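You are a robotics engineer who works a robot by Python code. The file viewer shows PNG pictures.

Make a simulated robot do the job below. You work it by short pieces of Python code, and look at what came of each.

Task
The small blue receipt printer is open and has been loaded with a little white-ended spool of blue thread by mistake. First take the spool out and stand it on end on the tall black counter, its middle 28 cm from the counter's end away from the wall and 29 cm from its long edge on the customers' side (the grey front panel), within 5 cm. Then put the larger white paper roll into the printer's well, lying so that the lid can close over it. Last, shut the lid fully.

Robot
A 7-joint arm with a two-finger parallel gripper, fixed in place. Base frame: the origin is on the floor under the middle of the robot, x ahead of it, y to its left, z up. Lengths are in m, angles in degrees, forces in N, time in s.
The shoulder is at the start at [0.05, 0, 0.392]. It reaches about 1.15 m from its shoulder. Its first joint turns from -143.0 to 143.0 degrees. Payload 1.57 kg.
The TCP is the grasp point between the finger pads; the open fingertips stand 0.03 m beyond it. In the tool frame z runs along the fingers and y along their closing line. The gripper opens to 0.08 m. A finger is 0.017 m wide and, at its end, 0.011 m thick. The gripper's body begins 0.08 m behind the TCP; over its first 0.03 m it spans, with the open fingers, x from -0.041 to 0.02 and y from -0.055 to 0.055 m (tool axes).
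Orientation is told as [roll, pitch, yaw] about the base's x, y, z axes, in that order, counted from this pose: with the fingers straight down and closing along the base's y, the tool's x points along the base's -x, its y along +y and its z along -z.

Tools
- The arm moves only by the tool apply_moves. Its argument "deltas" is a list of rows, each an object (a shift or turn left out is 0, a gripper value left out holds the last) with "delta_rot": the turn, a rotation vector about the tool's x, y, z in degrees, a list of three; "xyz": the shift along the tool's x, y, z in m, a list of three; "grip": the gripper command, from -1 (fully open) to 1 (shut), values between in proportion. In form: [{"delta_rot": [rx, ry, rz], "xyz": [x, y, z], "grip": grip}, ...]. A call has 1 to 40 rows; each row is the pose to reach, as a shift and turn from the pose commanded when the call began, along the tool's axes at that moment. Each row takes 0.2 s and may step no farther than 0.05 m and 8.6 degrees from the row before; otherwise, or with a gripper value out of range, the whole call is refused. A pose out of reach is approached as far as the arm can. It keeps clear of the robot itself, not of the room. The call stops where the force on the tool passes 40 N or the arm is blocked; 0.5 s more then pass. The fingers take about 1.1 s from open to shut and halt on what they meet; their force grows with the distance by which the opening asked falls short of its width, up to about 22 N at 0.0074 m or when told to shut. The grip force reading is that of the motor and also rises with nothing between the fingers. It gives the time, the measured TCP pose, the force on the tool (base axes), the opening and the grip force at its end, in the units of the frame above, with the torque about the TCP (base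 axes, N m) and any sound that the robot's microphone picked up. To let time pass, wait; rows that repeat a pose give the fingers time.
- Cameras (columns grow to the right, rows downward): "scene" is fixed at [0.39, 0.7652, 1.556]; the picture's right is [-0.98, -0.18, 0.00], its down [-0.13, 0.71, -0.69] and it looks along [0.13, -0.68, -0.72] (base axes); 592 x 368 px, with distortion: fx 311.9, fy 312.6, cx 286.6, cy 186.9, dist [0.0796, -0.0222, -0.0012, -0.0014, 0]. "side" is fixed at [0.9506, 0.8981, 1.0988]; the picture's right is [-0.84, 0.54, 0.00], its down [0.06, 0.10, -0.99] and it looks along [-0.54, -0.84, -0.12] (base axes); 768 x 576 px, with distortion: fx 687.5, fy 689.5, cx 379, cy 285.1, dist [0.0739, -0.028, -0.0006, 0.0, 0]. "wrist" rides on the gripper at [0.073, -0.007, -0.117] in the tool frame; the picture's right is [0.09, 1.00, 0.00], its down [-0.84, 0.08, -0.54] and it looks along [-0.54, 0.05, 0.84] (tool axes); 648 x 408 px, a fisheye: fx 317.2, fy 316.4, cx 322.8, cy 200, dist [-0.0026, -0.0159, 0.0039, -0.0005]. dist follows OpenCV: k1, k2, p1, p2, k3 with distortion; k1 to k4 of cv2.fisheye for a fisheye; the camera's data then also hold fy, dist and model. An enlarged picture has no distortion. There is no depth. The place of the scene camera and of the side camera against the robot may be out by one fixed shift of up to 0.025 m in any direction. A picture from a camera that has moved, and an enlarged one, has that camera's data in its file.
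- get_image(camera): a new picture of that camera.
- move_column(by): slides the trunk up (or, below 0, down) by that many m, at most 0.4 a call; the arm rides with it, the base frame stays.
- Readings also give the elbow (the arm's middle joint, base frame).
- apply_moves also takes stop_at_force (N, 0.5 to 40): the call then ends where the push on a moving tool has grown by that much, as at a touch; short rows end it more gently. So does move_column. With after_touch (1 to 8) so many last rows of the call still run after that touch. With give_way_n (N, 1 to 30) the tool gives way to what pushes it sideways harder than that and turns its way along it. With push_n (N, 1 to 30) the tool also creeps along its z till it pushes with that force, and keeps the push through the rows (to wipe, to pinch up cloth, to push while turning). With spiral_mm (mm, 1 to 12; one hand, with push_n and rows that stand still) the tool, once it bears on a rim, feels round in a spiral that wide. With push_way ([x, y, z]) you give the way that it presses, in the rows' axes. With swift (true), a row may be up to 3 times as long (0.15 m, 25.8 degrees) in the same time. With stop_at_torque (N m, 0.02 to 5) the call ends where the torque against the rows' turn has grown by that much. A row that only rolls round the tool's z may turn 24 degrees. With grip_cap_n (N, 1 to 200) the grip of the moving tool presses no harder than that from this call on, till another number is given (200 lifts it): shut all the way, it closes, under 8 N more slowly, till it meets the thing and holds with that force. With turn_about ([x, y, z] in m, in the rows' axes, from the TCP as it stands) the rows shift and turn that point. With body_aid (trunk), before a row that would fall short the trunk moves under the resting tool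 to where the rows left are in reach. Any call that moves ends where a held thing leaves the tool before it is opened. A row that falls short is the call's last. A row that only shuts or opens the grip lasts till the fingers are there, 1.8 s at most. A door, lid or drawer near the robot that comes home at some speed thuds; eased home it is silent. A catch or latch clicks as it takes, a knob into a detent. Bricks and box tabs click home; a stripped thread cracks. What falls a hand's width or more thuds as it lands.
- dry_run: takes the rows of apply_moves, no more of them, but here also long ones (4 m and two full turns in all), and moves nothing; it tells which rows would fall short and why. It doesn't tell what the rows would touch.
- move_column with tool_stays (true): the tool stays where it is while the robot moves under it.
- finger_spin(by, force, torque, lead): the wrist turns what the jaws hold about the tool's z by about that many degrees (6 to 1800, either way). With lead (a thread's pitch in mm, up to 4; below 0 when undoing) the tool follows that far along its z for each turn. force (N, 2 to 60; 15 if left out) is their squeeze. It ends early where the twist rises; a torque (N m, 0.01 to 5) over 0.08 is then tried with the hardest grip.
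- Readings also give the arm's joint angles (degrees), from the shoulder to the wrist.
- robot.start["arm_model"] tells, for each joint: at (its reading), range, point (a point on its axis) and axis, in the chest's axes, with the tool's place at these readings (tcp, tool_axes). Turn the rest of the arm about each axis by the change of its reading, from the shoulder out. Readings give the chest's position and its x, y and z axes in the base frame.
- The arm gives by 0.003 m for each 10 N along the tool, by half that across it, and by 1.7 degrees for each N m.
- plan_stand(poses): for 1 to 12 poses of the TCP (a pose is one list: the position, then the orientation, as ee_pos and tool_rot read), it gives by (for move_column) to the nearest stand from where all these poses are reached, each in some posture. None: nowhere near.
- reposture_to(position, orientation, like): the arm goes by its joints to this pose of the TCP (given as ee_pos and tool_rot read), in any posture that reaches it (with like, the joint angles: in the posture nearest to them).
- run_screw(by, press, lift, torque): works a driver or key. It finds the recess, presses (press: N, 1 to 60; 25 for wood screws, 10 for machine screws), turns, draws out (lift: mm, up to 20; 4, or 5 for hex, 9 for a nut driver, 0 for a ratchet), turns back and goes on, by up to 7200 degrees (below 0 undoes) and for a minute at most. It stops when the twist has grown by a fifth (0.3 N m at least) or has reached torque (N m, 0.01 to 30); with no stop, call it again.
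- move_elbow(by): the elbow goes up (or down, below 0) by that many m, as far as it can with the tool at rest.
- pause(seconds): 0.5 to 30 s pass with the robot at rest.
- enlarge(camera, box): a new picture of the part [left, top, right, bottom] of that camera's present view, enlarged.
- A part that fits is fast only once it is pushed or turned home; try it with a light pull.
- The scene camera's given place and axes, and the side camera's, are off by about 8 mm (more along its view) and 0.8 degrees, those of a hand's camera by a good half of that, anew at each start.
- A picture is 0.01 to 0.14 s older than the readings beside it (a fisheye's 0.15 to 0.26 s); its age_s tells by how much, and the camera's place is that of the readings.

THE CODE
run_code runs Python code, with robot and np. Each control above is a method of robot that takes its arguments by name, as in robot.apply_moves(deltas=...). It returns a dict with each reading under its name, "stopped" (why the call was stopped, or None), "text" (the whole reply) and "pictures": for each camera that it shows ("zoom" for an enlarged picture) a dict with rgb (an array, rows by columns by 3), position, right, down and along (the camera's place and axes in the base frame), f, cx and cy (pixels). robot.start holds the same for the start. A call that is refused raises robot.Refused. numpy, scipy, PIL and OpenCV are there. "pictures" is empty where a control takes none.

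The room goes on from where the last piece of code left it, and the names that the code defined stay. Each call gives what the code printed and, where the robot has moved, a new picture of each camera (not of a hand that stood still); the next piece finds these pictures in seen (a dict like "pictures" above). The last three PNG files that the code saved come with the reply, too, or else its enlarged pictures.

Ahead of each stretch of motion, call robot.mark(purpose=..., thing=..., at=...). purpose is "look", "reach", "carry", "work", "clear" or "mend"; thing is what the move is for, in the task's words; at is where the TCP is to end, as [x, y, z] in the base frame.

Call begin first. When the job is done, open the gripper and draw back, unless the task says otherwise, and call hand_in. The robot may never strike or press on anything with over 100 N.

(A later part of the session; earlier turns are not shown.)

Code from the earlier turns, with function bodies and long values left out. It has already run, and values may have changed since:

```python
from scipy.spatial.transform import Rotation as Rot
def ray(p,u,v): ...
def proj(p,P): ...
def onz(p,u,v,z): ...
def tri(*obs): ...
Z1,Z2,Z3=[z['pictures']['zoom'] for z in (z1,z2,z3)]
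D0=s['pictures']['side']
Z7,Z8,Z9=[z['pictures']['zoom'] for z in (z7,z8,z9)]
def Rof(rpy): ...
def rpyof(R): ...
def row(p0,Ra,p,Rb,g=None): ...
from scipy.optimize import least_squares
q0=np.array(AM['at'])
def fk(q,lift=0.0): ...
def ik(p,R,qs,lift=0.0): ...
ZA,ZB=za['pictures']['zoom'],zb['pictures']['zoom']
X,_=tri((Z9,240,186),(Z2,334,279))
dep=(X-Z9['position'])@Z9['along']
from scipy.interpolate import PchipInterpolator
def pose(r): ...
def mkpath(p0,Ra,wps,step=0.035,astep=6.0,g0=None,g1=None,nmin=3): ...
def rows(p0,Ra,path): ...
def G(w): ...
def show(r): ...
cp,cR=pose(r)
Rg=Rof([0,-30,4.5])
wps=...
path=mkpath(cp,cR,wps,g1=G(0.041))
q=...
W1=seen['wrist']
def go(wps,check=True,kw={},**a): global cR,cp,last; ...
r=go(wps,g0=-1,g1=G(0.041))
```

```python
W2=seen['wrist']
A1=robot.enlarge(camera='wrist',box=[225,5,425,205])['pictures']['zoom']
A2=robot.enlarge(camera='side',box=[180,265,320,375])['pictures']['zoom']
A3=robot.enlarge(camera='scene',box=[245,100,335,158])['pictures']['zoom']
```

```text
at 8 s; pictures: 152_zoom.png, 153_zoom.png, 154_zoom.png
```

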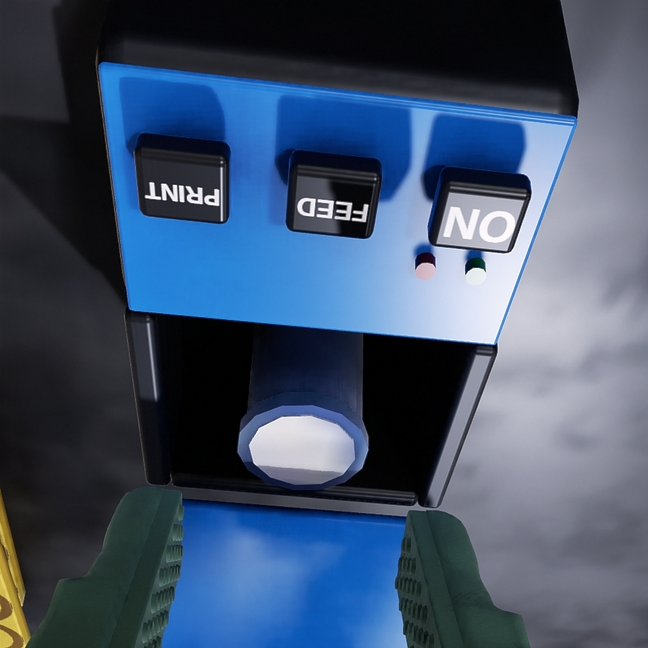

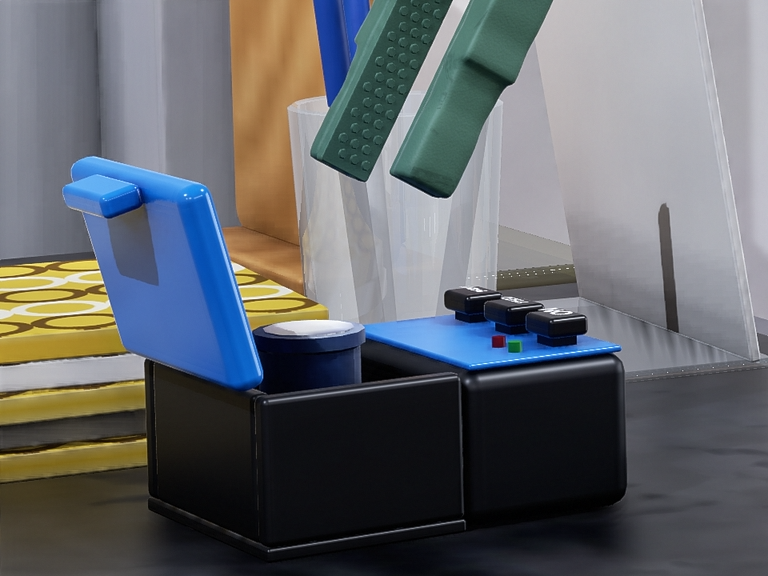

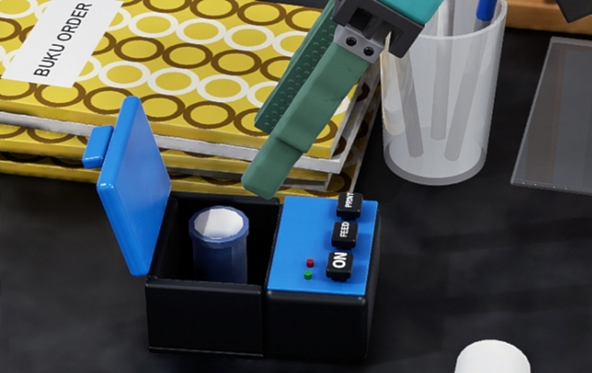

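```python
mp,mR=pose(last)
T=lambda v:mp+mR@np.array(v)
hw=0.021
print('side pred',proj(A2,[T([-.0085,-hw,.03]),T([.0085,-hw,.03]),T([-.0085,hw,.03]),T([.0085,hw+.008,.03])]).tolist())
print('scene pred',proj(A3,[T([-.0085,-hw,.03]),T([-.0085,hw+.008,.03]),T([.0085,hw+.008,.03])]).tolist())
print('wrist pred',proj(A1,[T([.0085,-hw,.03]),T([.0085,hw,.03]),T([.0085,-hw-.011,.03]),T([.0085,hw+.011,.03])]).tolist())
print(tri((A2,321,160),(A3,254,124)),T([-.0085,-hw,.03]))
print(tri((A2,447,198),(A3,271,199)),T([.0085,hw+.008,.03]))
for z in (0.885,0.89,0.895,0.90):
    c=[onz(A1,*uv,z) for uv in [(99,63),(577,119),(497,344),(129,309)]]
    print(z,np.array(c)[:,:2].tolist(),np.linalg.norm(c[0]-c[1]),np.linalg.norm(c[1]-c[2]),np.linalg.norm(c[2]-c[3]),'spool',onz(A1,302,450,z+0.009))
```

```text
side pred [[340.89850501812293, 170.74998456419993], [386.98695462216074, 194.85208013099572], [406.1225759841968, 185.94368389560958], [466.13936132612423, 213.80108904819588]]
scene pred [[261.80860376852246, 131.71424948743294], [250.70280891046266, 188.1741100091354], [279.9082572009782, 203.9916928096489]]
wrist pred [[209.79532233996088, 493.1067104300764], [429.7321527069385, 511.9959832898769], [151.2568493657726, 488.07913416210704], [486.4166975193882, 516.8643349529854]]
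(array([ 0.5637, -0.1101,  0.9552]), [0.0005, 0.0005]) [ 0.5589 -0.1076  0.9523]
(array([ 0.5454, -0.0581,  0.9483]), [0.0013, 0.0013]) [ 0.5403 -0.0588  0.9441]
0.885 [[0.5036222621418901, -0.13563228594406948], [0.4979549395854204, -0.05017240889538709], [0.5516231588396344, -0.046116840730333925], [0.5578785319113468, -0.13246833060962052]] 0.08564758683194162 0.053821235502910736 0.08657776560202302 spool [ 0.5884 -0.0872  0.894 ]
0.89 [[0.5006569160923117, -0.13465697128348847], [0.4951718225569503, -0.05194500024923317], [0.5471143755972024, -0.048019836205242805], [0.5531686112711106, -0.13159475084725328]] 0.08289364513316537 0.05209064915233483 0.08379391461803512 spool [ 0.5824 -0.0878  0.899 ]
0.895 [[0.4976915700427332, -0.13368165662290746], [0.49238870552848024, -0.05371759160307925], [0.5426055923547705, -0.04992283168015168], [0.5484586906308744, -0.13072117108488607]] 0.0801397034343891 0.05036006280175887 0.08101006363404724 spool [ 0.5764 -0.0884  0.904 ]
0.9 [[0.4947262239931547, -0.13270634196232645], [0.4896055885000101, -0.055490182956925316], [0.5380968091123385, -0.05182582715506056], [0.5437487699906381, -0.12984759132251886]] 0.07738576173561285 0.048629476451182964 0.07822621265005937 spool [ 0.5703 -0.089   0.909 ]
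at 8 s; pictures: none, as the robot has not moved
```

```python
pg=np.array([0.5665,-0.0835,0.9165])
robot.mark(purpose='reach',thing='spool of blue thread',at=pg.tolist())
r=go([(pg,Rg)],kw=dict(stop_at_force=5),step=0.02)
B1=robot.enlarge(camera='wrist',box=[215,85,415,285])['pictures']['zoom']
B2=robot.enlarge(camera='side',box=[180,265,320,375])['pictures']['zoom']
B3=robot.enlarge(camera='scene',box=[245,100,335,158])['pictures']['zoom']
```

```text
time: 10.7
ee_pos: [0.5652, -0.0836, 0.9159]
tool_rot: [0.4, -29.8, 4.2]
wrist_force: [1.1, 0.3, 0.1]
wrist_torque: [-0.01, -0.02, -0.03]
gripper_width: 0.042
grip_force: 0.1
joint angles: [-30.5, -0.8, 18.7, 13.4, -45.2, 30.2, 1.4]
elbow: [0.2093, -0.1172, 1.0674]
joints allow a turn about the tool's z of: [180.0, -180.0]
trunk travel left (down, up): [-0.209, 0.001]
chest position: [0.0002, 0.0012, 0.5741]
chest axes: [[1.0, 0.0, -0.0009], [0.0, 1.0, -0.0003], [0.0009, 0.0003, 1.0]]
at 11 s; pictures: scene, wrist, side, 157_zoom.png, 158_zoom.png, 159_zoom.png
```

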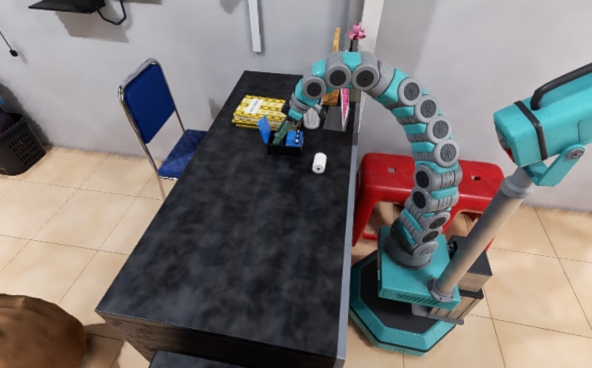

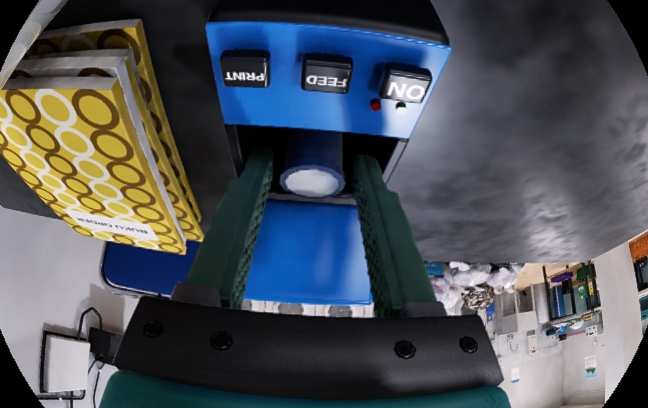

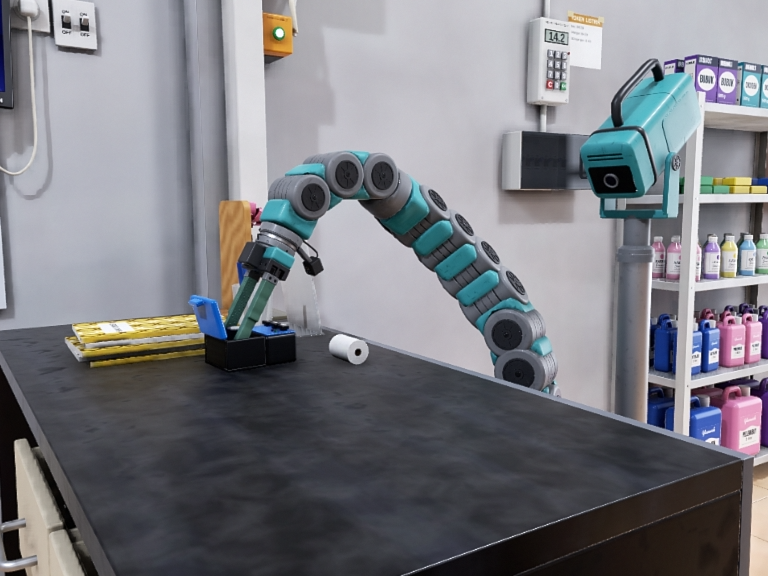

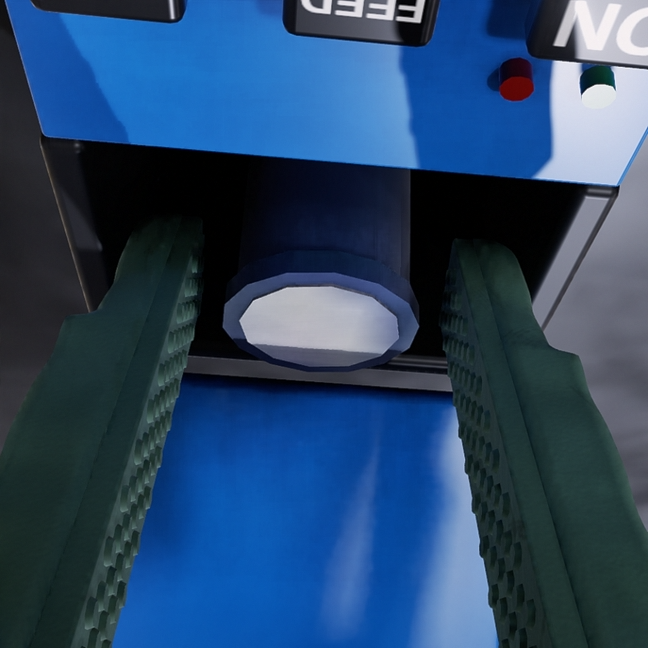

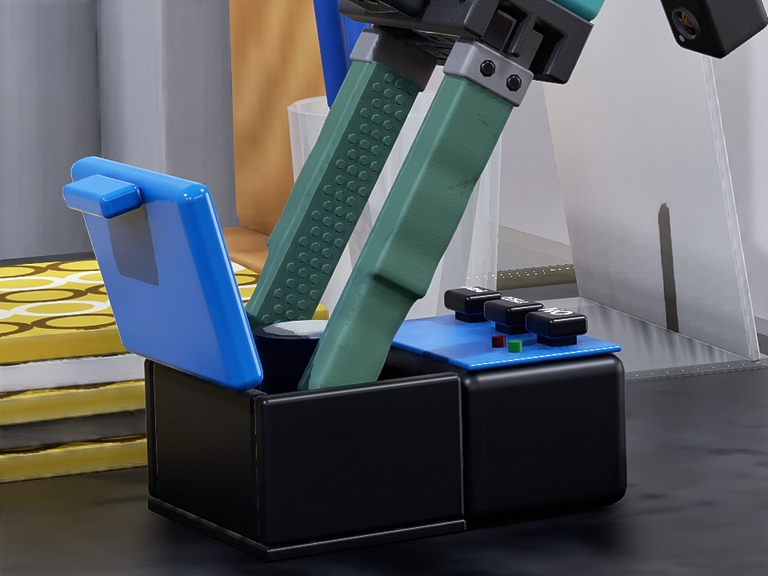

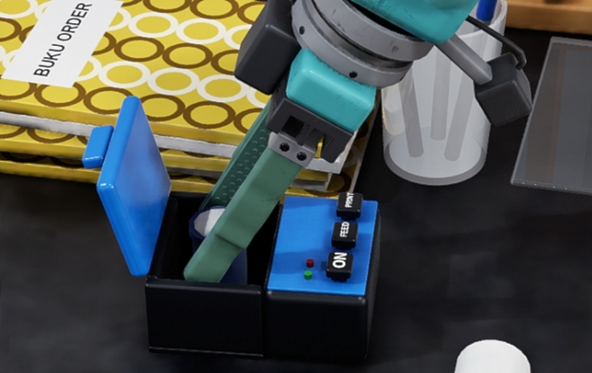

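```python
W3=seen['wrist'];pose3=pose(last)
def grip(g,**kw):
    global last
    last=robot.apply_moves(deltas=[{'grip':float(g)}],**kw);show(last);return last
robot.mark(purpose='reach',thing='spool of blue thread',at=pg.tolist())
r=grip(1,grip_cap_n=16)
if 0.024<r['gripper_width']<0.035:
    Rp=Rof([0,-30,25])
    off=Rp@Rg.T@(np.array([0.5735,-0.0835,0.9165])-pg)
    pp=np.array([0.598,0.27,0.9165])-off
    wps=[(pg+[-0.002,0,0.03],Rg),(pg+[-0.004,0.004,0.056],Rg),([0.56,-0.03,0.982],Rof([0,-30,6])),([0.575,0.13,0.972],Rof([0,-30,16])),(pp+[-0.002,-0.015,0.032],Rof([0,-30,24])),(pp+[0,0,0.008],Rp)]
    robot.mark(purpose='carry',thing='spool of blue thread',at=(pp+[0,0,0.008]).tolist())
    r=go(wps,step=0.028)
    C1=robot.enlarge(camera='wrist',box=[215,65,415,265])['pictures']['zoom']
    u,v=proj(D0,pp)[0]
    C2=robot.enlarge(camera='side',box=[int(u-80),int(v-40),int(u+80),int(v+80)])['pictures']['zoom']
```

```text
time: 12.2
ee_pos: [0.5632, -0.0844, 0.9174]
tool_rot: [0.4, -29.8, 4.2]
wrist_force: [0.9, 0.0, 2.7]
mean force: [0.27, 0.11, 1.12]
wrist_torque: [0.05, -0.03, -0.03]
gripper_width: 0.0308
grip_force: 13.6
joint angles: [-30.5, -0.9, 18.7, 13.4, -45.2, 30.2, 1.4]
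elbow: [0.2077, -0.1198, 1.0704]
joints allow a turn about the tool's z of: [180.0, -180.0]
trunk travel left (down, up): [-0.209, 0.001]
chest position: [0.0001, 0.0012, 0.5741]
chest axes: [[1.0, 0.0, -0.0007], [0.0, 1.0, -0.0003], [0.0007, 0.0003, 1.0]]
time: 16.8
ee_pos: [0.592, 0.2669, 0.9235]
tool_rot: [0.4, -29.9, 24.7]
wrist_force: [0.4, -0.8, -0.1]
wrist_torque: [0.0, 0.01, 0.01]
gripper_width: 0.0308
grip_force: 13.1
joint angles: [-47.1, 6.6, 9.2, 9.0, -22.3, 30.5, 4.3]
elbow: [0.2735, 0.0987, 1.0784]
joints allow a turn about the tool's z of: [170.0, -170.0]
trunk travel left (down, up): [-0.209, 0.001]
chest position: [0.001, 0.0012, 0.5731]
chest axes: [[1.0, 0.0, -0.0014], [0.0, 1.0, -0.002], [0.0014, 0.002, 1.0]]
at 17 s; pictures: scene, wrist, side, 164_zoom.png, 165_zoom.png
```

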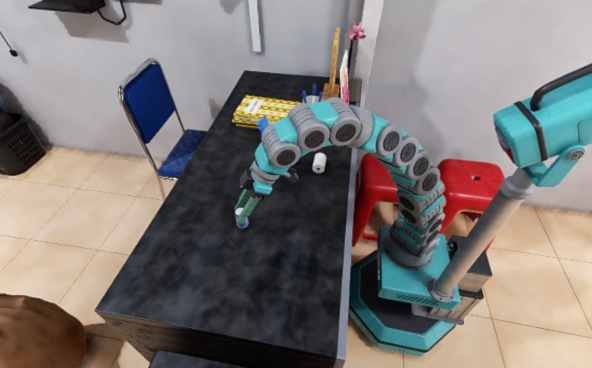

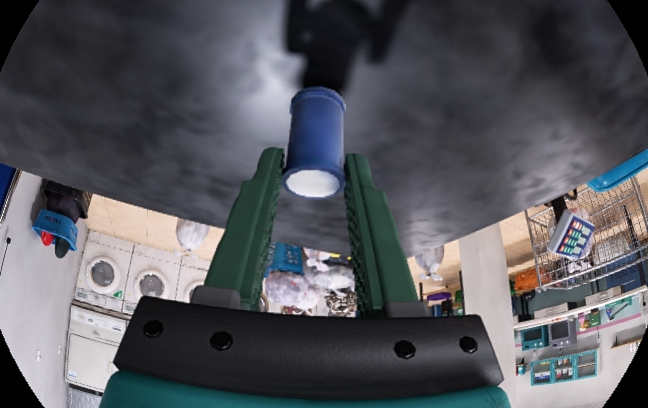

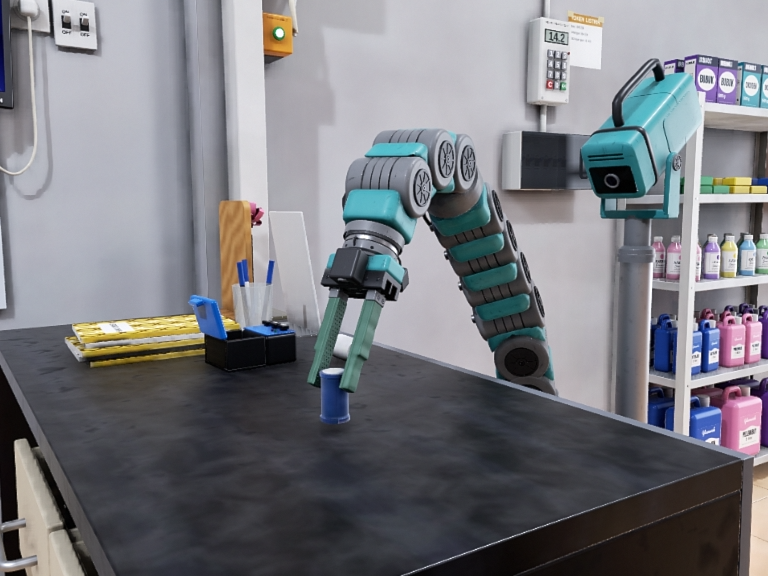

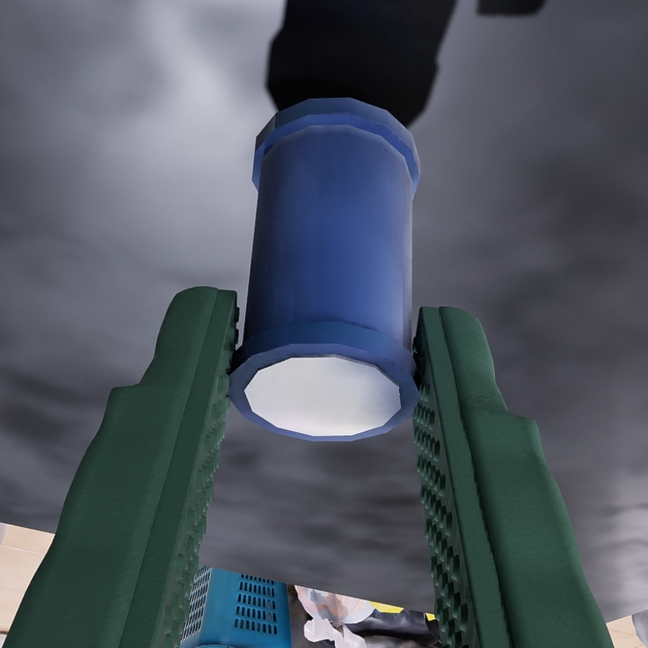

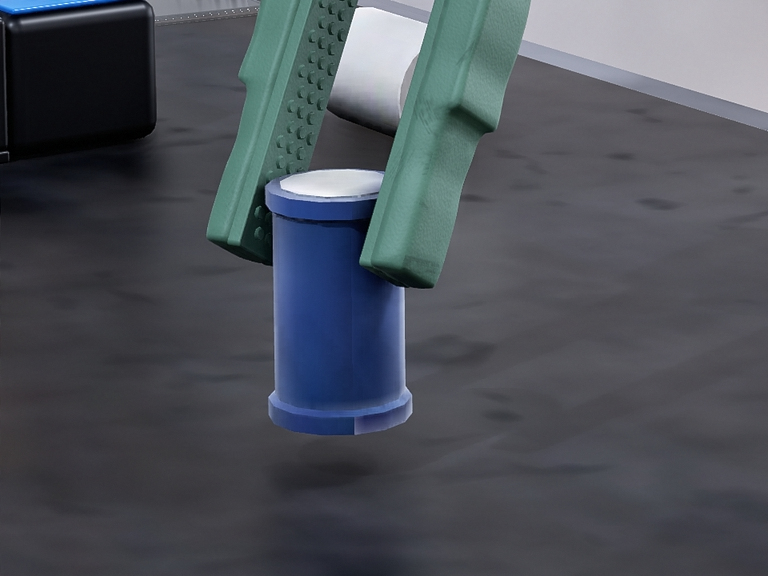

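```python
robot.mark(purpose='carry',thing='spool of blue thread',at=(pp+[0,0,-0.004]).tolist())
r=go([(pp+[0,0,-0.008],Rp)],kw=dict(stop_at_force=2.5),step=0.0025)
C2=robot.enlarge(camera='side',box=[int(u-80),int(v-40),int(u+80),int(v+80)])['pictures']['zoom']
```

```text
time: 19.1
ee_pos: [0.591, 0.2659, 0.9132]
tool_rot: [0.4, -29.9, 24.7]
wrist_force: [-0.5, 0.3, 0.4]
wrist_torque: [0.03, 0.0, -0.02]
gripper_width: 0.0308
grip_force: 13.7
joint angles: [-51.0, 5.9, 11.2, 9.8, -27.4, 29.7, 5.8]
elbow: [0.2771, 0.0903, 1.0695]
joints allow a turn about the tool's z of: [170.0, -170.0]
trunk travel left (down, up): [-0.209, 0.001]
chest position: [0.0009, 0.0012, 0.5729]
chest axes: [[1.0, 0.0, -0.0012], [0.0, 1.0, -0.0019], [0.0012, 0.0019, 1.0]]
stopped in row 9: the force on the tool changed by as much as was asked; the commanded pose now lies on the row's line, as far along as the tool got
at 19 s; pictures: scene, wrist, side, 169_zoom.png
```

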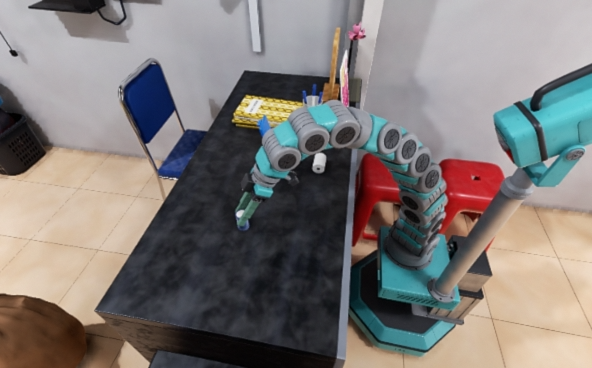

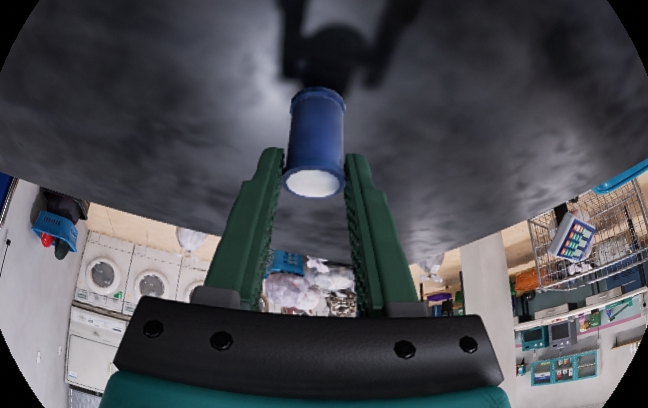

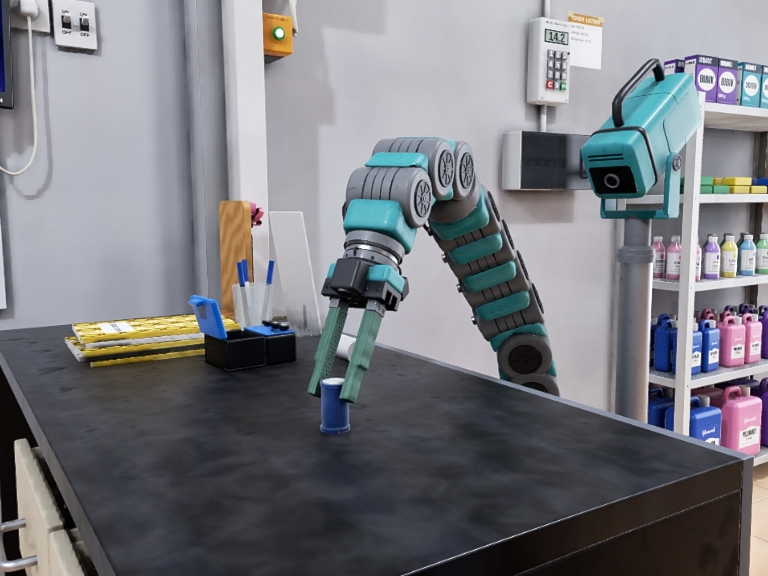

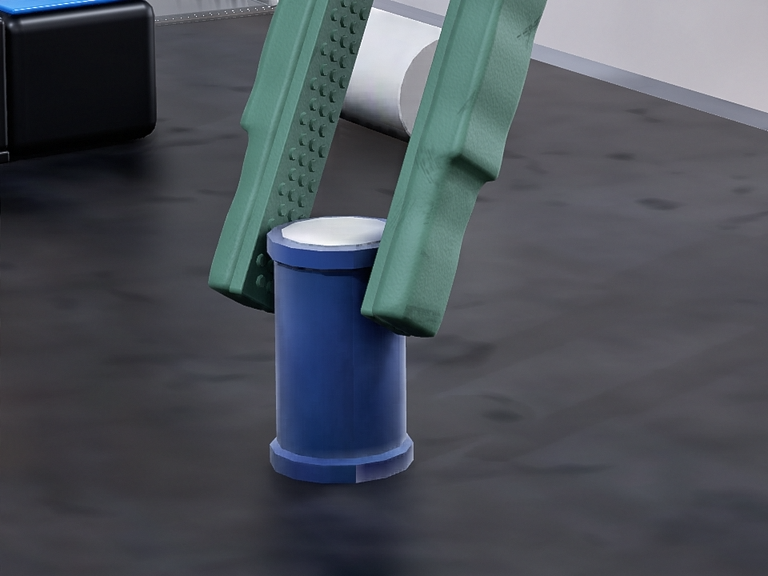

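```python
cp,cR=np.array([pp[0],pp[1],last['ee_pos'][2]]),Rp
robot.mark(purpose='clear',thing='spool of blue thread',at=cp.tolist())
grip(G(0.05))
Rr=Rof([0,-25,1.5]);pr=np.array([0.4116,-0.0073,0.9077]);pre=pr-0.04*Rr[:,2]
robot.mark(purpose='reach',thing='white paper roll',at=pre.tolist())
r=go([(cp-0.045*Rp[:,2],Rp),([0.52,0.20,0.968],Rof([0,-29,20])),([0.42,0.05,0.962],Rof([0,-26,6])),(pre,Rr)],g0=G(0.05),g1=G(0.074),step=0.03)
W4=r['pictures']['wrist']
E1=robot.enlarge(camera='wrist',box=[205,20,425,240])['pictures']['zoom']
E2=robot.enlarge(camera='side',box=[290,280,418,376])['pictures']['zoom']
E3=robot.enlarge(camera='scene',box=[275,120,365,178])['pictures']['zoom']
```

```text
time: 19.8
ee_pos: [0.5906, 0.2667, 0.9122]
tool_rot: [0.4, -29.9, 24.7]
wrist_force: [0.4, 0.5, -0.5]
mean force: [0.0, -0.16, 0.36]
wrist_torque: [0.02, 0.01, 0.03]
gripper_width: 0.05
grip_force: 0.0
joint angles: [-51.1, 6.0, 11.1, 9.8, -27.3, 29.8, 5.8]
elbow: [0.272, 0.0917, 1.0702]
joints allow a turn about the tool's z of: [170.0, -170.0]
trunk travel left (down, up): [-0.209, 0.001]
chest position: [0.001, 0.0012, 0.5729]
chest axes: [[1.0, 0.0, -0.0013], [0.0, 1.0, -0.0019], [0.0013, 0.0019, 1.0]]
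time: 23.6
ee_pos: [0.3939, -0.0086, 0.9421]
tool_rot: [-0.1, -25.1, 1.5]
wrist_force: [-0.7, 0.6, -0.3]
wrist_torque: [0.02, 0.01, 0.01]
gripper_width: 0.0728
grip_force: 0.1
joint angles: [-31.5, -6.8, 10.6, 19.0, -34.0, 33.3, 20.1]
elbow: [0.0747, -0.1017, 1.1008]
joints allow a turn about the tool's z of: [160.0, -210.0]
trunk travel left (down, up): [-0.209, 0.001]
chest position: [0.001, 0.0003, 0.5727]
chest axes: [[1.0, 0.0, 0.0001], [0.0, 1.0, -0.0005], [-0.0001, 0.0005, 1.0]]
Traceback (most recent call last):
  File "code16", line 8, in <module>
    W4=r['pictures']['wrist']
       ~~~~~~~~~~~~~^^^^^^^^^
KeyError: 'wrist'
at 24 s; pictures: scene, wrist, side
```

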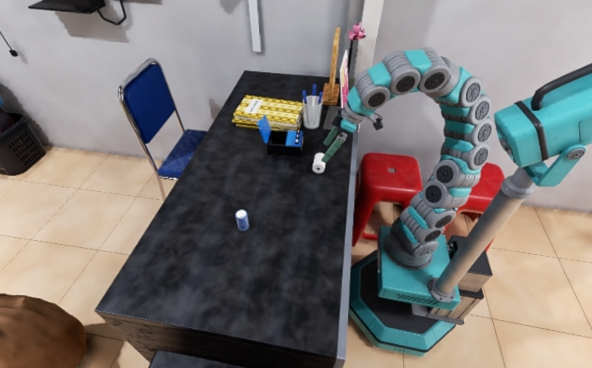

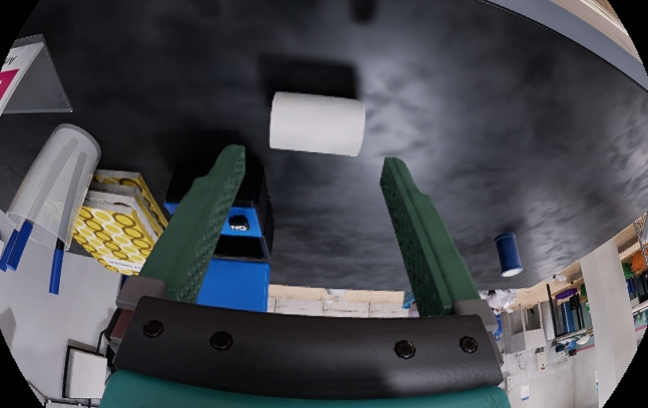

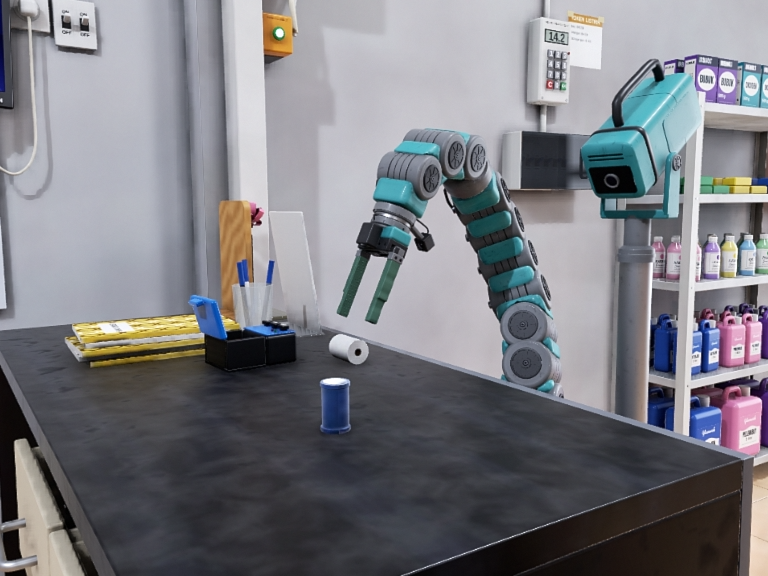

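```python
W4=seen['wrist'];pose4=pose(last)
E1=robot.enlarge(camera='wrist',box=[205,20,425,240])['pictures']['zoom']
E2=robot.enlarge(camera='side',box=[290,280,418,376])['pictures']['zoom']
E3=robot.enlarge(camera='scene',box=[252,116,348,178])['pictures']['zoom']
```

```text
at 24 s; pictures: 175_zoom.png, 176_zoom.png, 177_zoom.png
```

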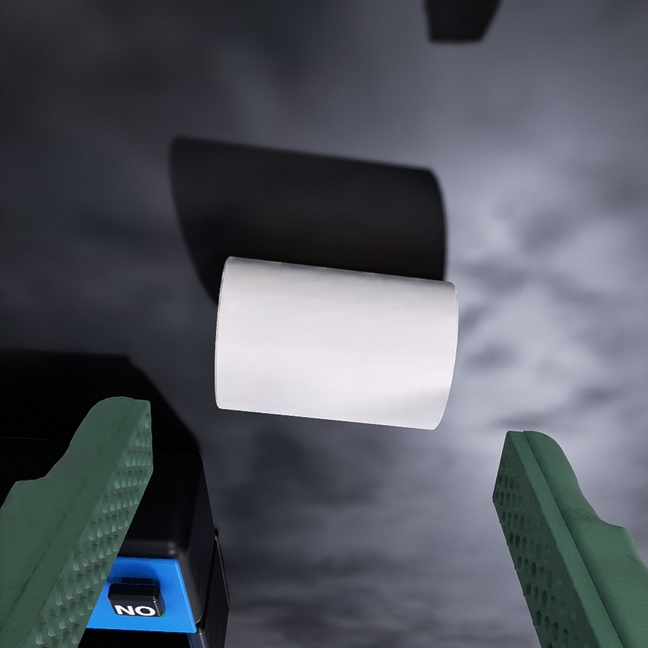

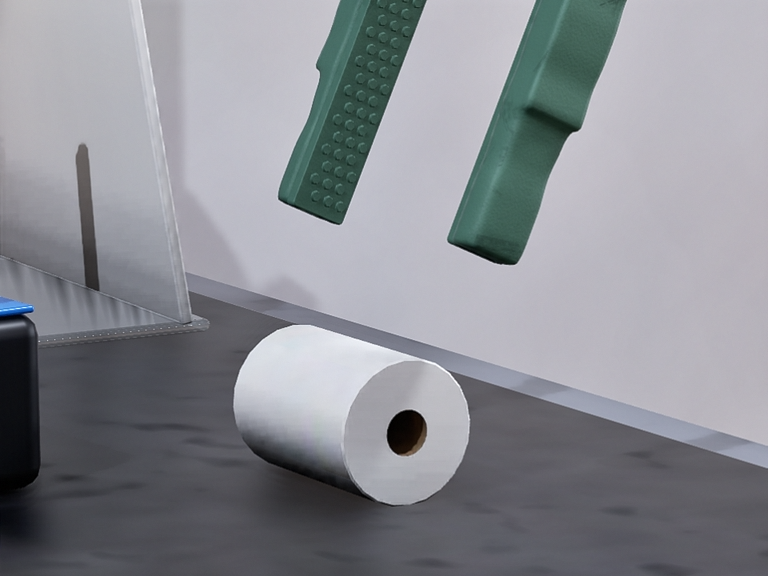

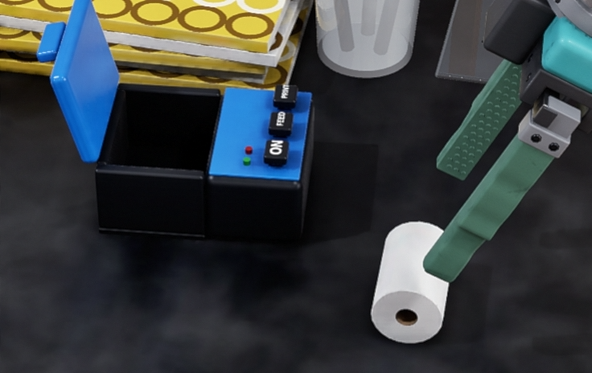

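```python
mp,mR=pose4;hw=0.0364
a=tri((E2,292,205),(E3,436,168))[0];b=T([-.0085,-hw,.03]);print(a,b,a-b)
a=tri((E2,341,225),(E3,464,180))[0];b=T([.0085,-hw,.03]);print(a,b,a-b)
a=tri((E2,518,265),(E3,452,283))[0];b=T([.0085,hw+.008,.03]);print(a,b,a-b)
print('roll end',tri((E2,407,433),(E3,406,317)))
print('wrist pred',proj(E1,[T([.0085,-hw,.03]),T([.0085,hw,.03]),T([-.0085,-hw,.03]),T([-.0085,hw,.03])]).tolist())
# wrist correction: small rotation+shift in tool frame
obs=[(E1,pose4,[.0085,-hw,.03],(151,400)),(E1,pose4,[.0085,hw,.03],(507,430)),(E1,pose4,[-.0085,-hw,.03],(153,470)),(E1,pose4,[-.0085,hw,.03],(492,499))]
def wc(p,ps,x):
    Rw=ps[1]@Rot.from_rotvec(x[:3],degrees=True).as_matrix()@ps[1].T
    d=dict(p);d['position']=p['position']+ps[1]@x[3:]/1000
    for k in('right','down','along'):d[k]=Rw@p[k]
    return d
f=lambda x:np.r_[np.concatenate([proj(wc(p,ps,x),ps[0]+ps[1]@np.array(v))[0]-uv for p,ps,v,uv in obs])/2,x[:3]/0.45,x[3:]/4]
xs=least_squares(f,np.zeros(6));WX=xs.x;print(WX,xs.fun)
Ec=wc(E1,pose4,WX)
L=(onz(Ec,229,256,0.870)+onz(Ec,218,408,0.870))/2
for a,b in (((229,256),(218,408)),((453,281),(436,430))):
    o,d1=ray(Ec,*a);_,d2=ray(Ec,*b);d=(d1+d2);d/=np.linalg.norm(d);X=o+d*(0.870-o[2])/d[2]
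    print(X,2*np.linalg.norm(X-o)*np.sin(np.arccos(d1@d2)/2))
# printer panel by two wrist views
pose2=(np.array([0.535,-0.0885,0.9742]),Rof([0.4,-29.9,4.2]))
Ac=wc(A1,pose2,WX);Bc=wc(B1,pose3,WX)
print(tri((Ac,129,309),(Bc,45,136)),tri((Ac,497,344),(Bc,619,186)),tri((Ac,497,344),(Bc,619,186),(Ec,197,633)),tri((Ac,577,119),(Ec,177,560)))
for n,uv in dict(l_in=(150,316),r_in=(476,348),lfar=(168,483),rfar=(421,506),rout=(439,508),lout=(148,481),back_in=(300,492)).items():print(n,onz(Ac,*uv,0.896))
```

```text
[ 0.4211 -0.047   0.922 ] [ 0.4152 -0.0445  0.9186] [ 0.0059 -0.0024  0.0034]
[ 0.4055 -0.0482  0.915 ] [ 0.3999 -0.0449  0.9114] [ 0.0056 -0.0033  0.0037]
[0.4038 0.0378 0.9168] [0.3978 0.0359 0.9113] [0.006  0.002  0.0056]
roll end (array([0.426 , 0.0202, 0.8734]), [0.0009, 0.0009])
wrist pred [[177.43960850396394, 400.99692188626454], [536.3255630452779, 431.3458520818172], [179.54099041358432, 475.9067333966028], [518.9423051611504, 502.93650217345817]]
[-0.1239 -0.0866 -0.1809  0.7981  5.0802 -1.4001] [-0.1624 -1.0147  0.132  -0.5681  0.5023  1.2252 -0.3379  0.4588 -0.2753
 -0.1925 -0.4019  0.1995  1.2701 -0.35  ]
[ 0.4207 -0.0359  0.87  ] 0.03712401423231218
[0.4202 0.0206 0.87  ] 0.03728717477944811
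(array([ 0.5533, -0.1261,  0.8895]), [0.0002, 0.0002]) (array([ 0.5448, -0.0427,  0.8916]), [0.0, 0.0]) (array([ 0.5395, -0.045 ,  0.8976]), [0.0, 0.0012, 0.0011]) (array([ 0.4903, -0.0485,  0.8969]), [0.0003, 0.0003])
l_in [ 0.5481 -0.1207  0.896 ]
r_in [ 0.5429 -0.0485  0.896 ]
lfar [ 0.6077 -0.1164  0.896 ]
rfar [ 0.6031 -0.0446  0.896 ]
rout [ 0.6029 -0.0393  0.896 ]
lout [ 0.608 -0.122  0.896]
back_in [ 0.6039 -0.0795  0.896 ]
at 24 s; pictures: none, as the robot has not moved
```

```python
pr=np.array([0.4116,-0.007,0.9082]);Rr=Rof([0,-25,1.0])
robot.mark(purpose='reach',thing='white paper roll',at=pr.tolist())
r=go([(pr,Rr)],step=0.012)
F2=robot.enlarge(camera='side',box=[290,280,418,376])['pictures']['zoom']
F1=robot.enlarge(camera='wrist',box=[205,40,425,260])['pictures']['zoom']
```

```text
time: 25.0
ee_pos: [0.4106, -0.0086, 0.9075]
tool_rot: [-0.1, -24.8, 1.0]
wrist_force: [-0.2, 0.2, -0.2]
wrist_torque: [-0.03, -0.01, 0.01]
gripper_width: 0.0728
grip_force: 0.0
joint angles: [-28.2, -6.7, 12.0, 20.9, -35.2, 31.0, 21.7]
elbow: [0.0871, -0.1013, 1.0879]
joints allow a turn about the tool's z of: [150.0, -210.0]
trunk travel left (down, up): [-0.209, 0.001]
chest position: [0.001, 0.0003, 0.5727]
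chest axes: [[1.0, 0.0, 0.0], [0.0, 1.0, -0.0005], [0.0, 0.0005, 1.0]]
at 25 s; pictures: scene, wrist, side, 180_zoom.png, 181_zoom.png
```

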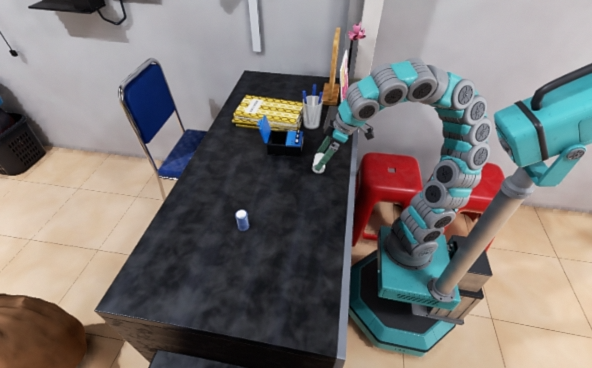

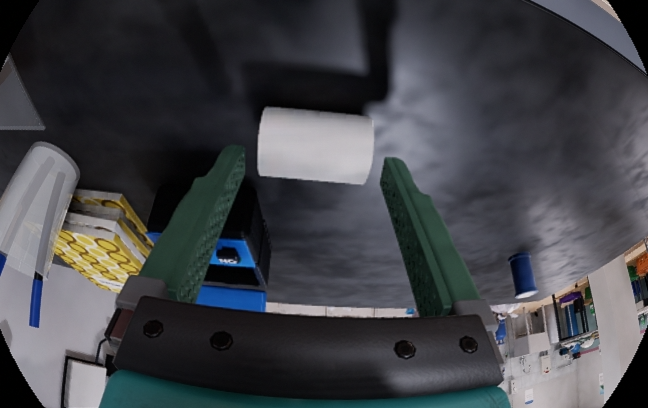

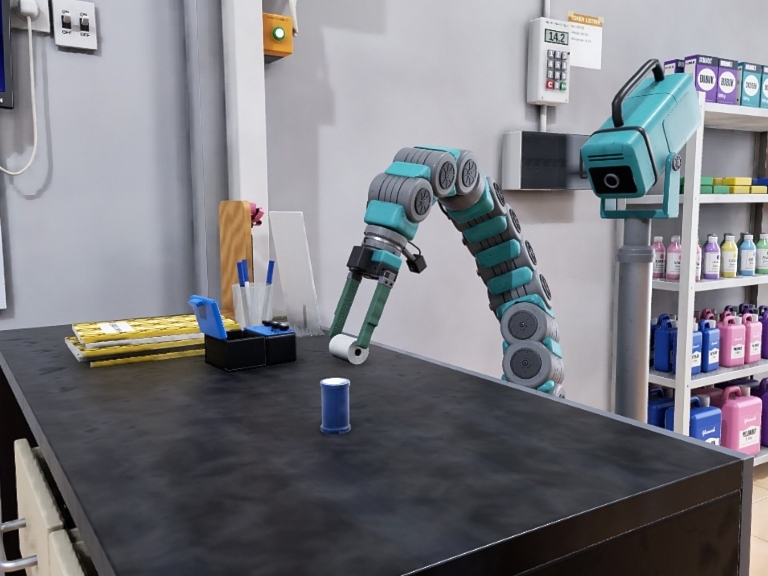

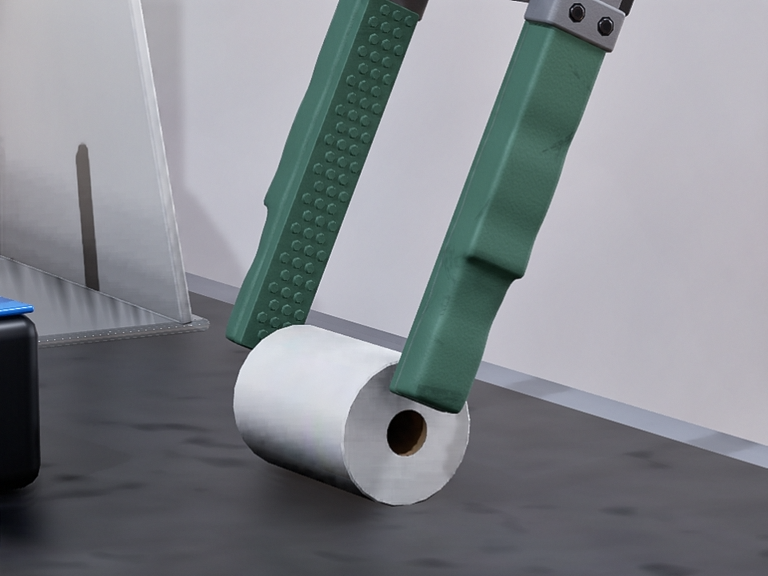

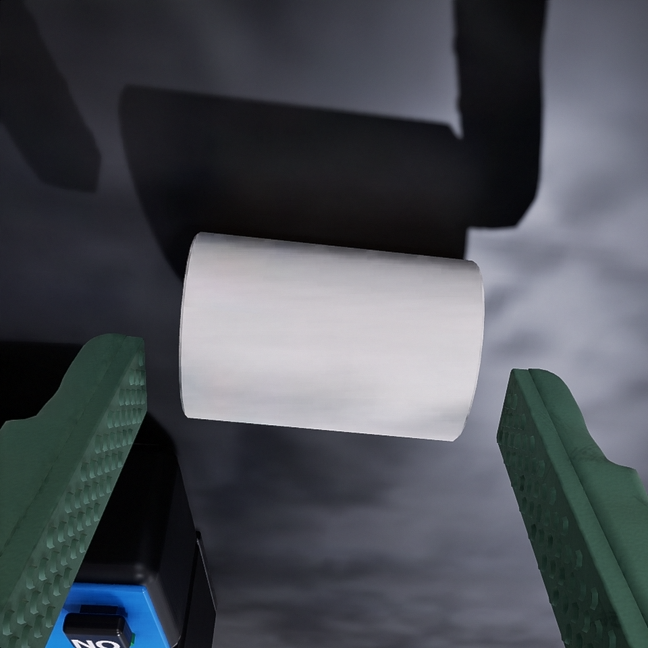

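```python
robot.mark(purpose='reach',thing='white paper roll',at=pr.tolist())
r=grip(1,grip_cap_n=16)
Rw=Rof([0,-25,4.4]);pw=np.array([0.5655,-0.0828,0.962])
if 0.050<r['gripper_width']<0.060:
    robot.mark(purpose='carry',thing='white paper roll',at=pw.tolist())
    r=go([(pr+[0.002,0,0.035],Rr),([0.435,-0.012,0.976],Rof([0,-25,1.5])),([0.50,-0.045,0.983],Rof([0,-25,3])),([0.553,-0.079,0.977],Rw),(pw,Rw)],step=0.02)
    H1=robot.enlarge(camera='wrist',box=[205,10,425,230])['pictures']['zoom']
    H2=robot.enlarge(camera='side',box=[180,265,320,375])['pictures']['zoom']
    H3=robot.enlarge(camera='scene',box=[245,100,335,158])['pictures']['zoom']
```

```text
time: 26.6
ee_pos: [0.4107, -0.007, 0.9072]
tool_rot: [0.1, -24.9, 0.8]
wrist_force: [-0.2, -0.2, 1.2]
mean force: [-0.06, -0.18, 0.77]
wrist_torque: [-0.01, -0.03, 0.0]
gripper_width: 0.0565
grip_force: 12.8
joint angles: [-28.3, -6.7, 12.0, 20.8, -35.0, 31.0, 21.8]
elbow: [0.0871, -0.1013, 1.0879]
joints allow a turn about the tool's z of: [150.0, -210.0]
trunk travel left (down, up): [-0.209, 0.001]
chest position: [0.0009, 0.0002, 0.5727]
chest axes: [[1.0, 0.0, 0.0001], [0.0, 1.0, -0.0004], [-0.0001, 0.0004, 1.0]]
time: 29.9
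ee_pos: [0.5652, -0.0829, 0.9589]
tool_rot: [0.2, -24.9, 4.2]
wrist_force: [0.4, -0.2, -0.2]
wrist_torque: [-0.04, 0.03, -0.03]
gripper_width: 0.0565
grip_force: 12.8
joint angles: [-31.1, 3.5, 15.1, 6.3, -37.7, 36.4, -9.1]
elbow: [0.2417, -0.072, 1.0869]
joints allow a turn about the tool's z of: [180.0, -160.0]
trunk travel left (down, up): [-0.209, 0.001]
chest position: [0.0001, -0.0001, 0.5726]
chest axes: [[1.0, 0.0, -0.0012], [0.0, 1.0, -0.0005], [0.0012, 0.0005, 1.0]]
at 30 s; pictures: scene, wrist, side, 186_zoom.png, 187_zoom.png, 188_zoom.png
```

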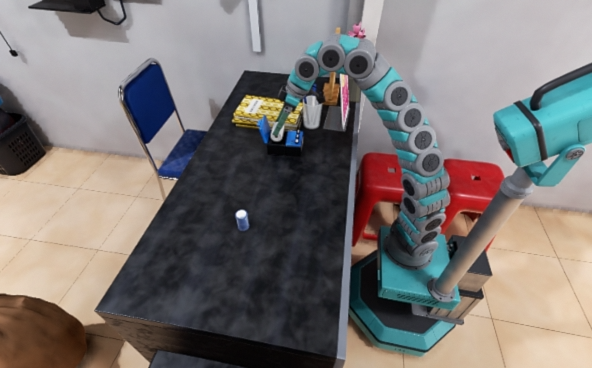

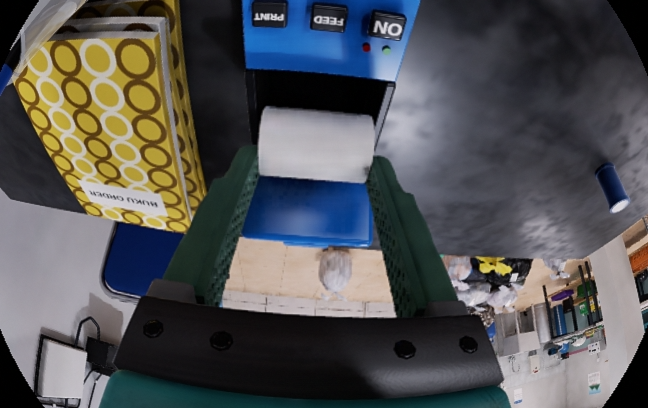

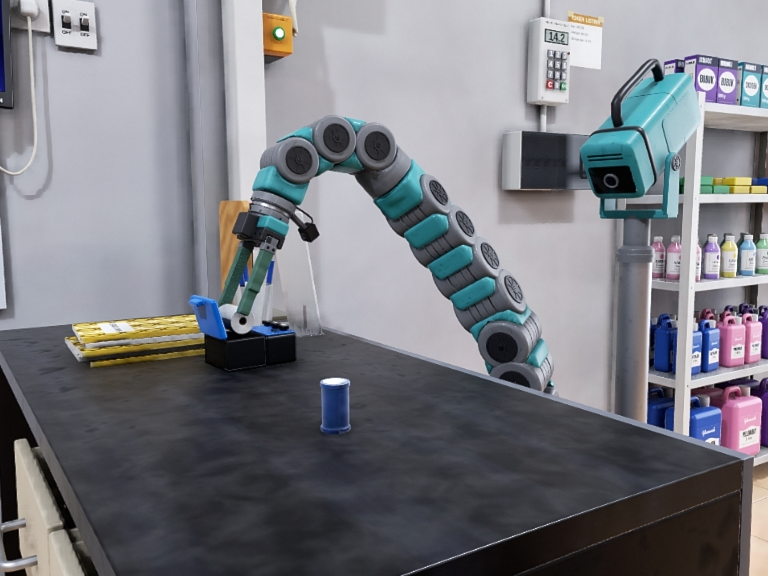

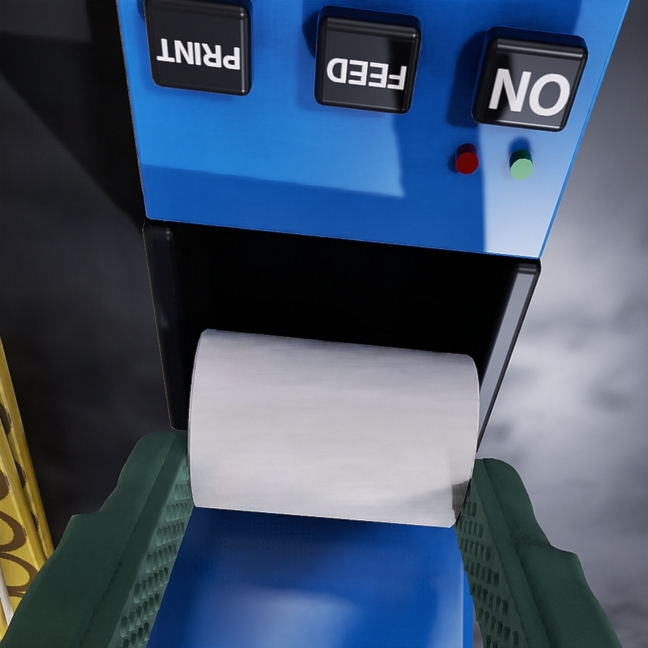

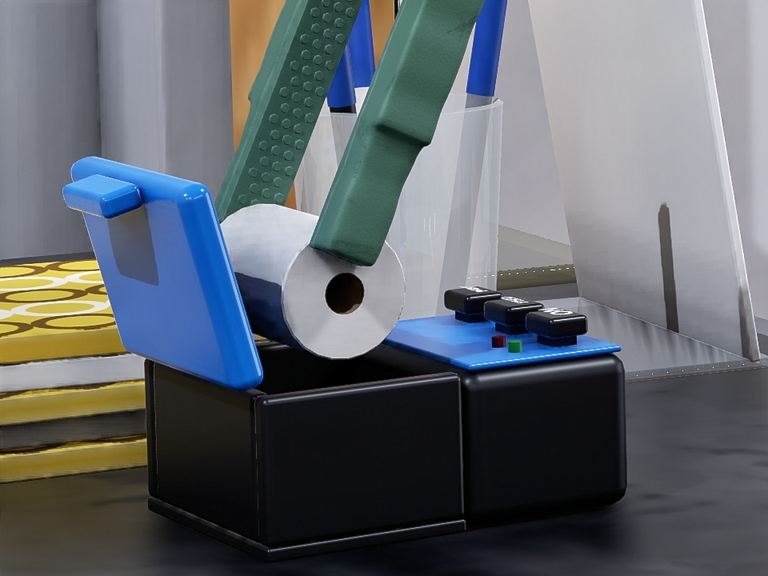

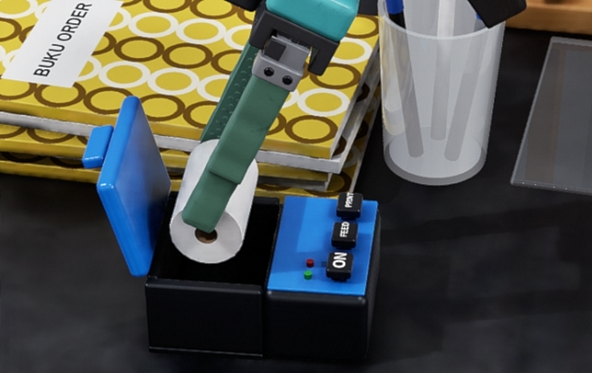

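```python
ps=pose(last);Hc=wc(H1,ps,WX)
a,b=onz(Hc,172,226,0.896),onz(Hc,518,261,0.896)
ey=Rw[:,1];print('well inner walls from the TCP along the closing line',(a-ps[0])@ey,(b-ps[0])@ey)
print('roll end',tri((H2,345,294),(H3,206,234))[0]-[0.0055,-0.001,0.0038])
if abs(((a+b)/2-ps[0])@ey)<0.003:
    pl=np.array([0.5650,-0.0828,0.9305])
    robot.mark(purpose='carry',thing='white paper roll',at=pl.tolist())
    r=go([(pl,Rw)],kw=dict(stop_at_force=2.5),step=0.005)
    H2=robot.enlarge(camera='side',box=[180,265,320,375])['pictures']['zoom']
    H3=robot.enlarge(camera='scene',box=[245,100,335,158])['pictures']['zoom']
```

```text
well inner walls from the TCP along the closing line -0.03463512906177421 0.0363284126054659
roll end [ 0.573  -0.0536  0.9205]
time: 32.7
ee_pos: [0.5647, -0.0828, 0.9299]
tool_rot: [0.2, -24.9, 4.2]
wrist_force: [-0.9, -0.2, -0.1]
wrist_torque: [0.01, 0.0, 0.02]
gripper_width: 0.0565
grip_force: 12.8
joint angles: [-29.0, 1.7, 16.2, 10.0, -38.6, 33.6, -4.5]
elbow: [0.2289, -0.0898, 1.0804]
joints allow a turn about the tool's z of: [180.0, -170.0]
trunk travel left (down, up): [-0.209, 0.001]
chest position: [-0.0, -0.0001, 0.5726]
chest axes: [[1.0, 0.0, -0.001], [0.0, 1.0, -0.0004], [0.001, 0.0004, 1.0]]
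at 33 s; pictures: scene, wrist, side, 192_zoom.png, 193_zoom.png
```

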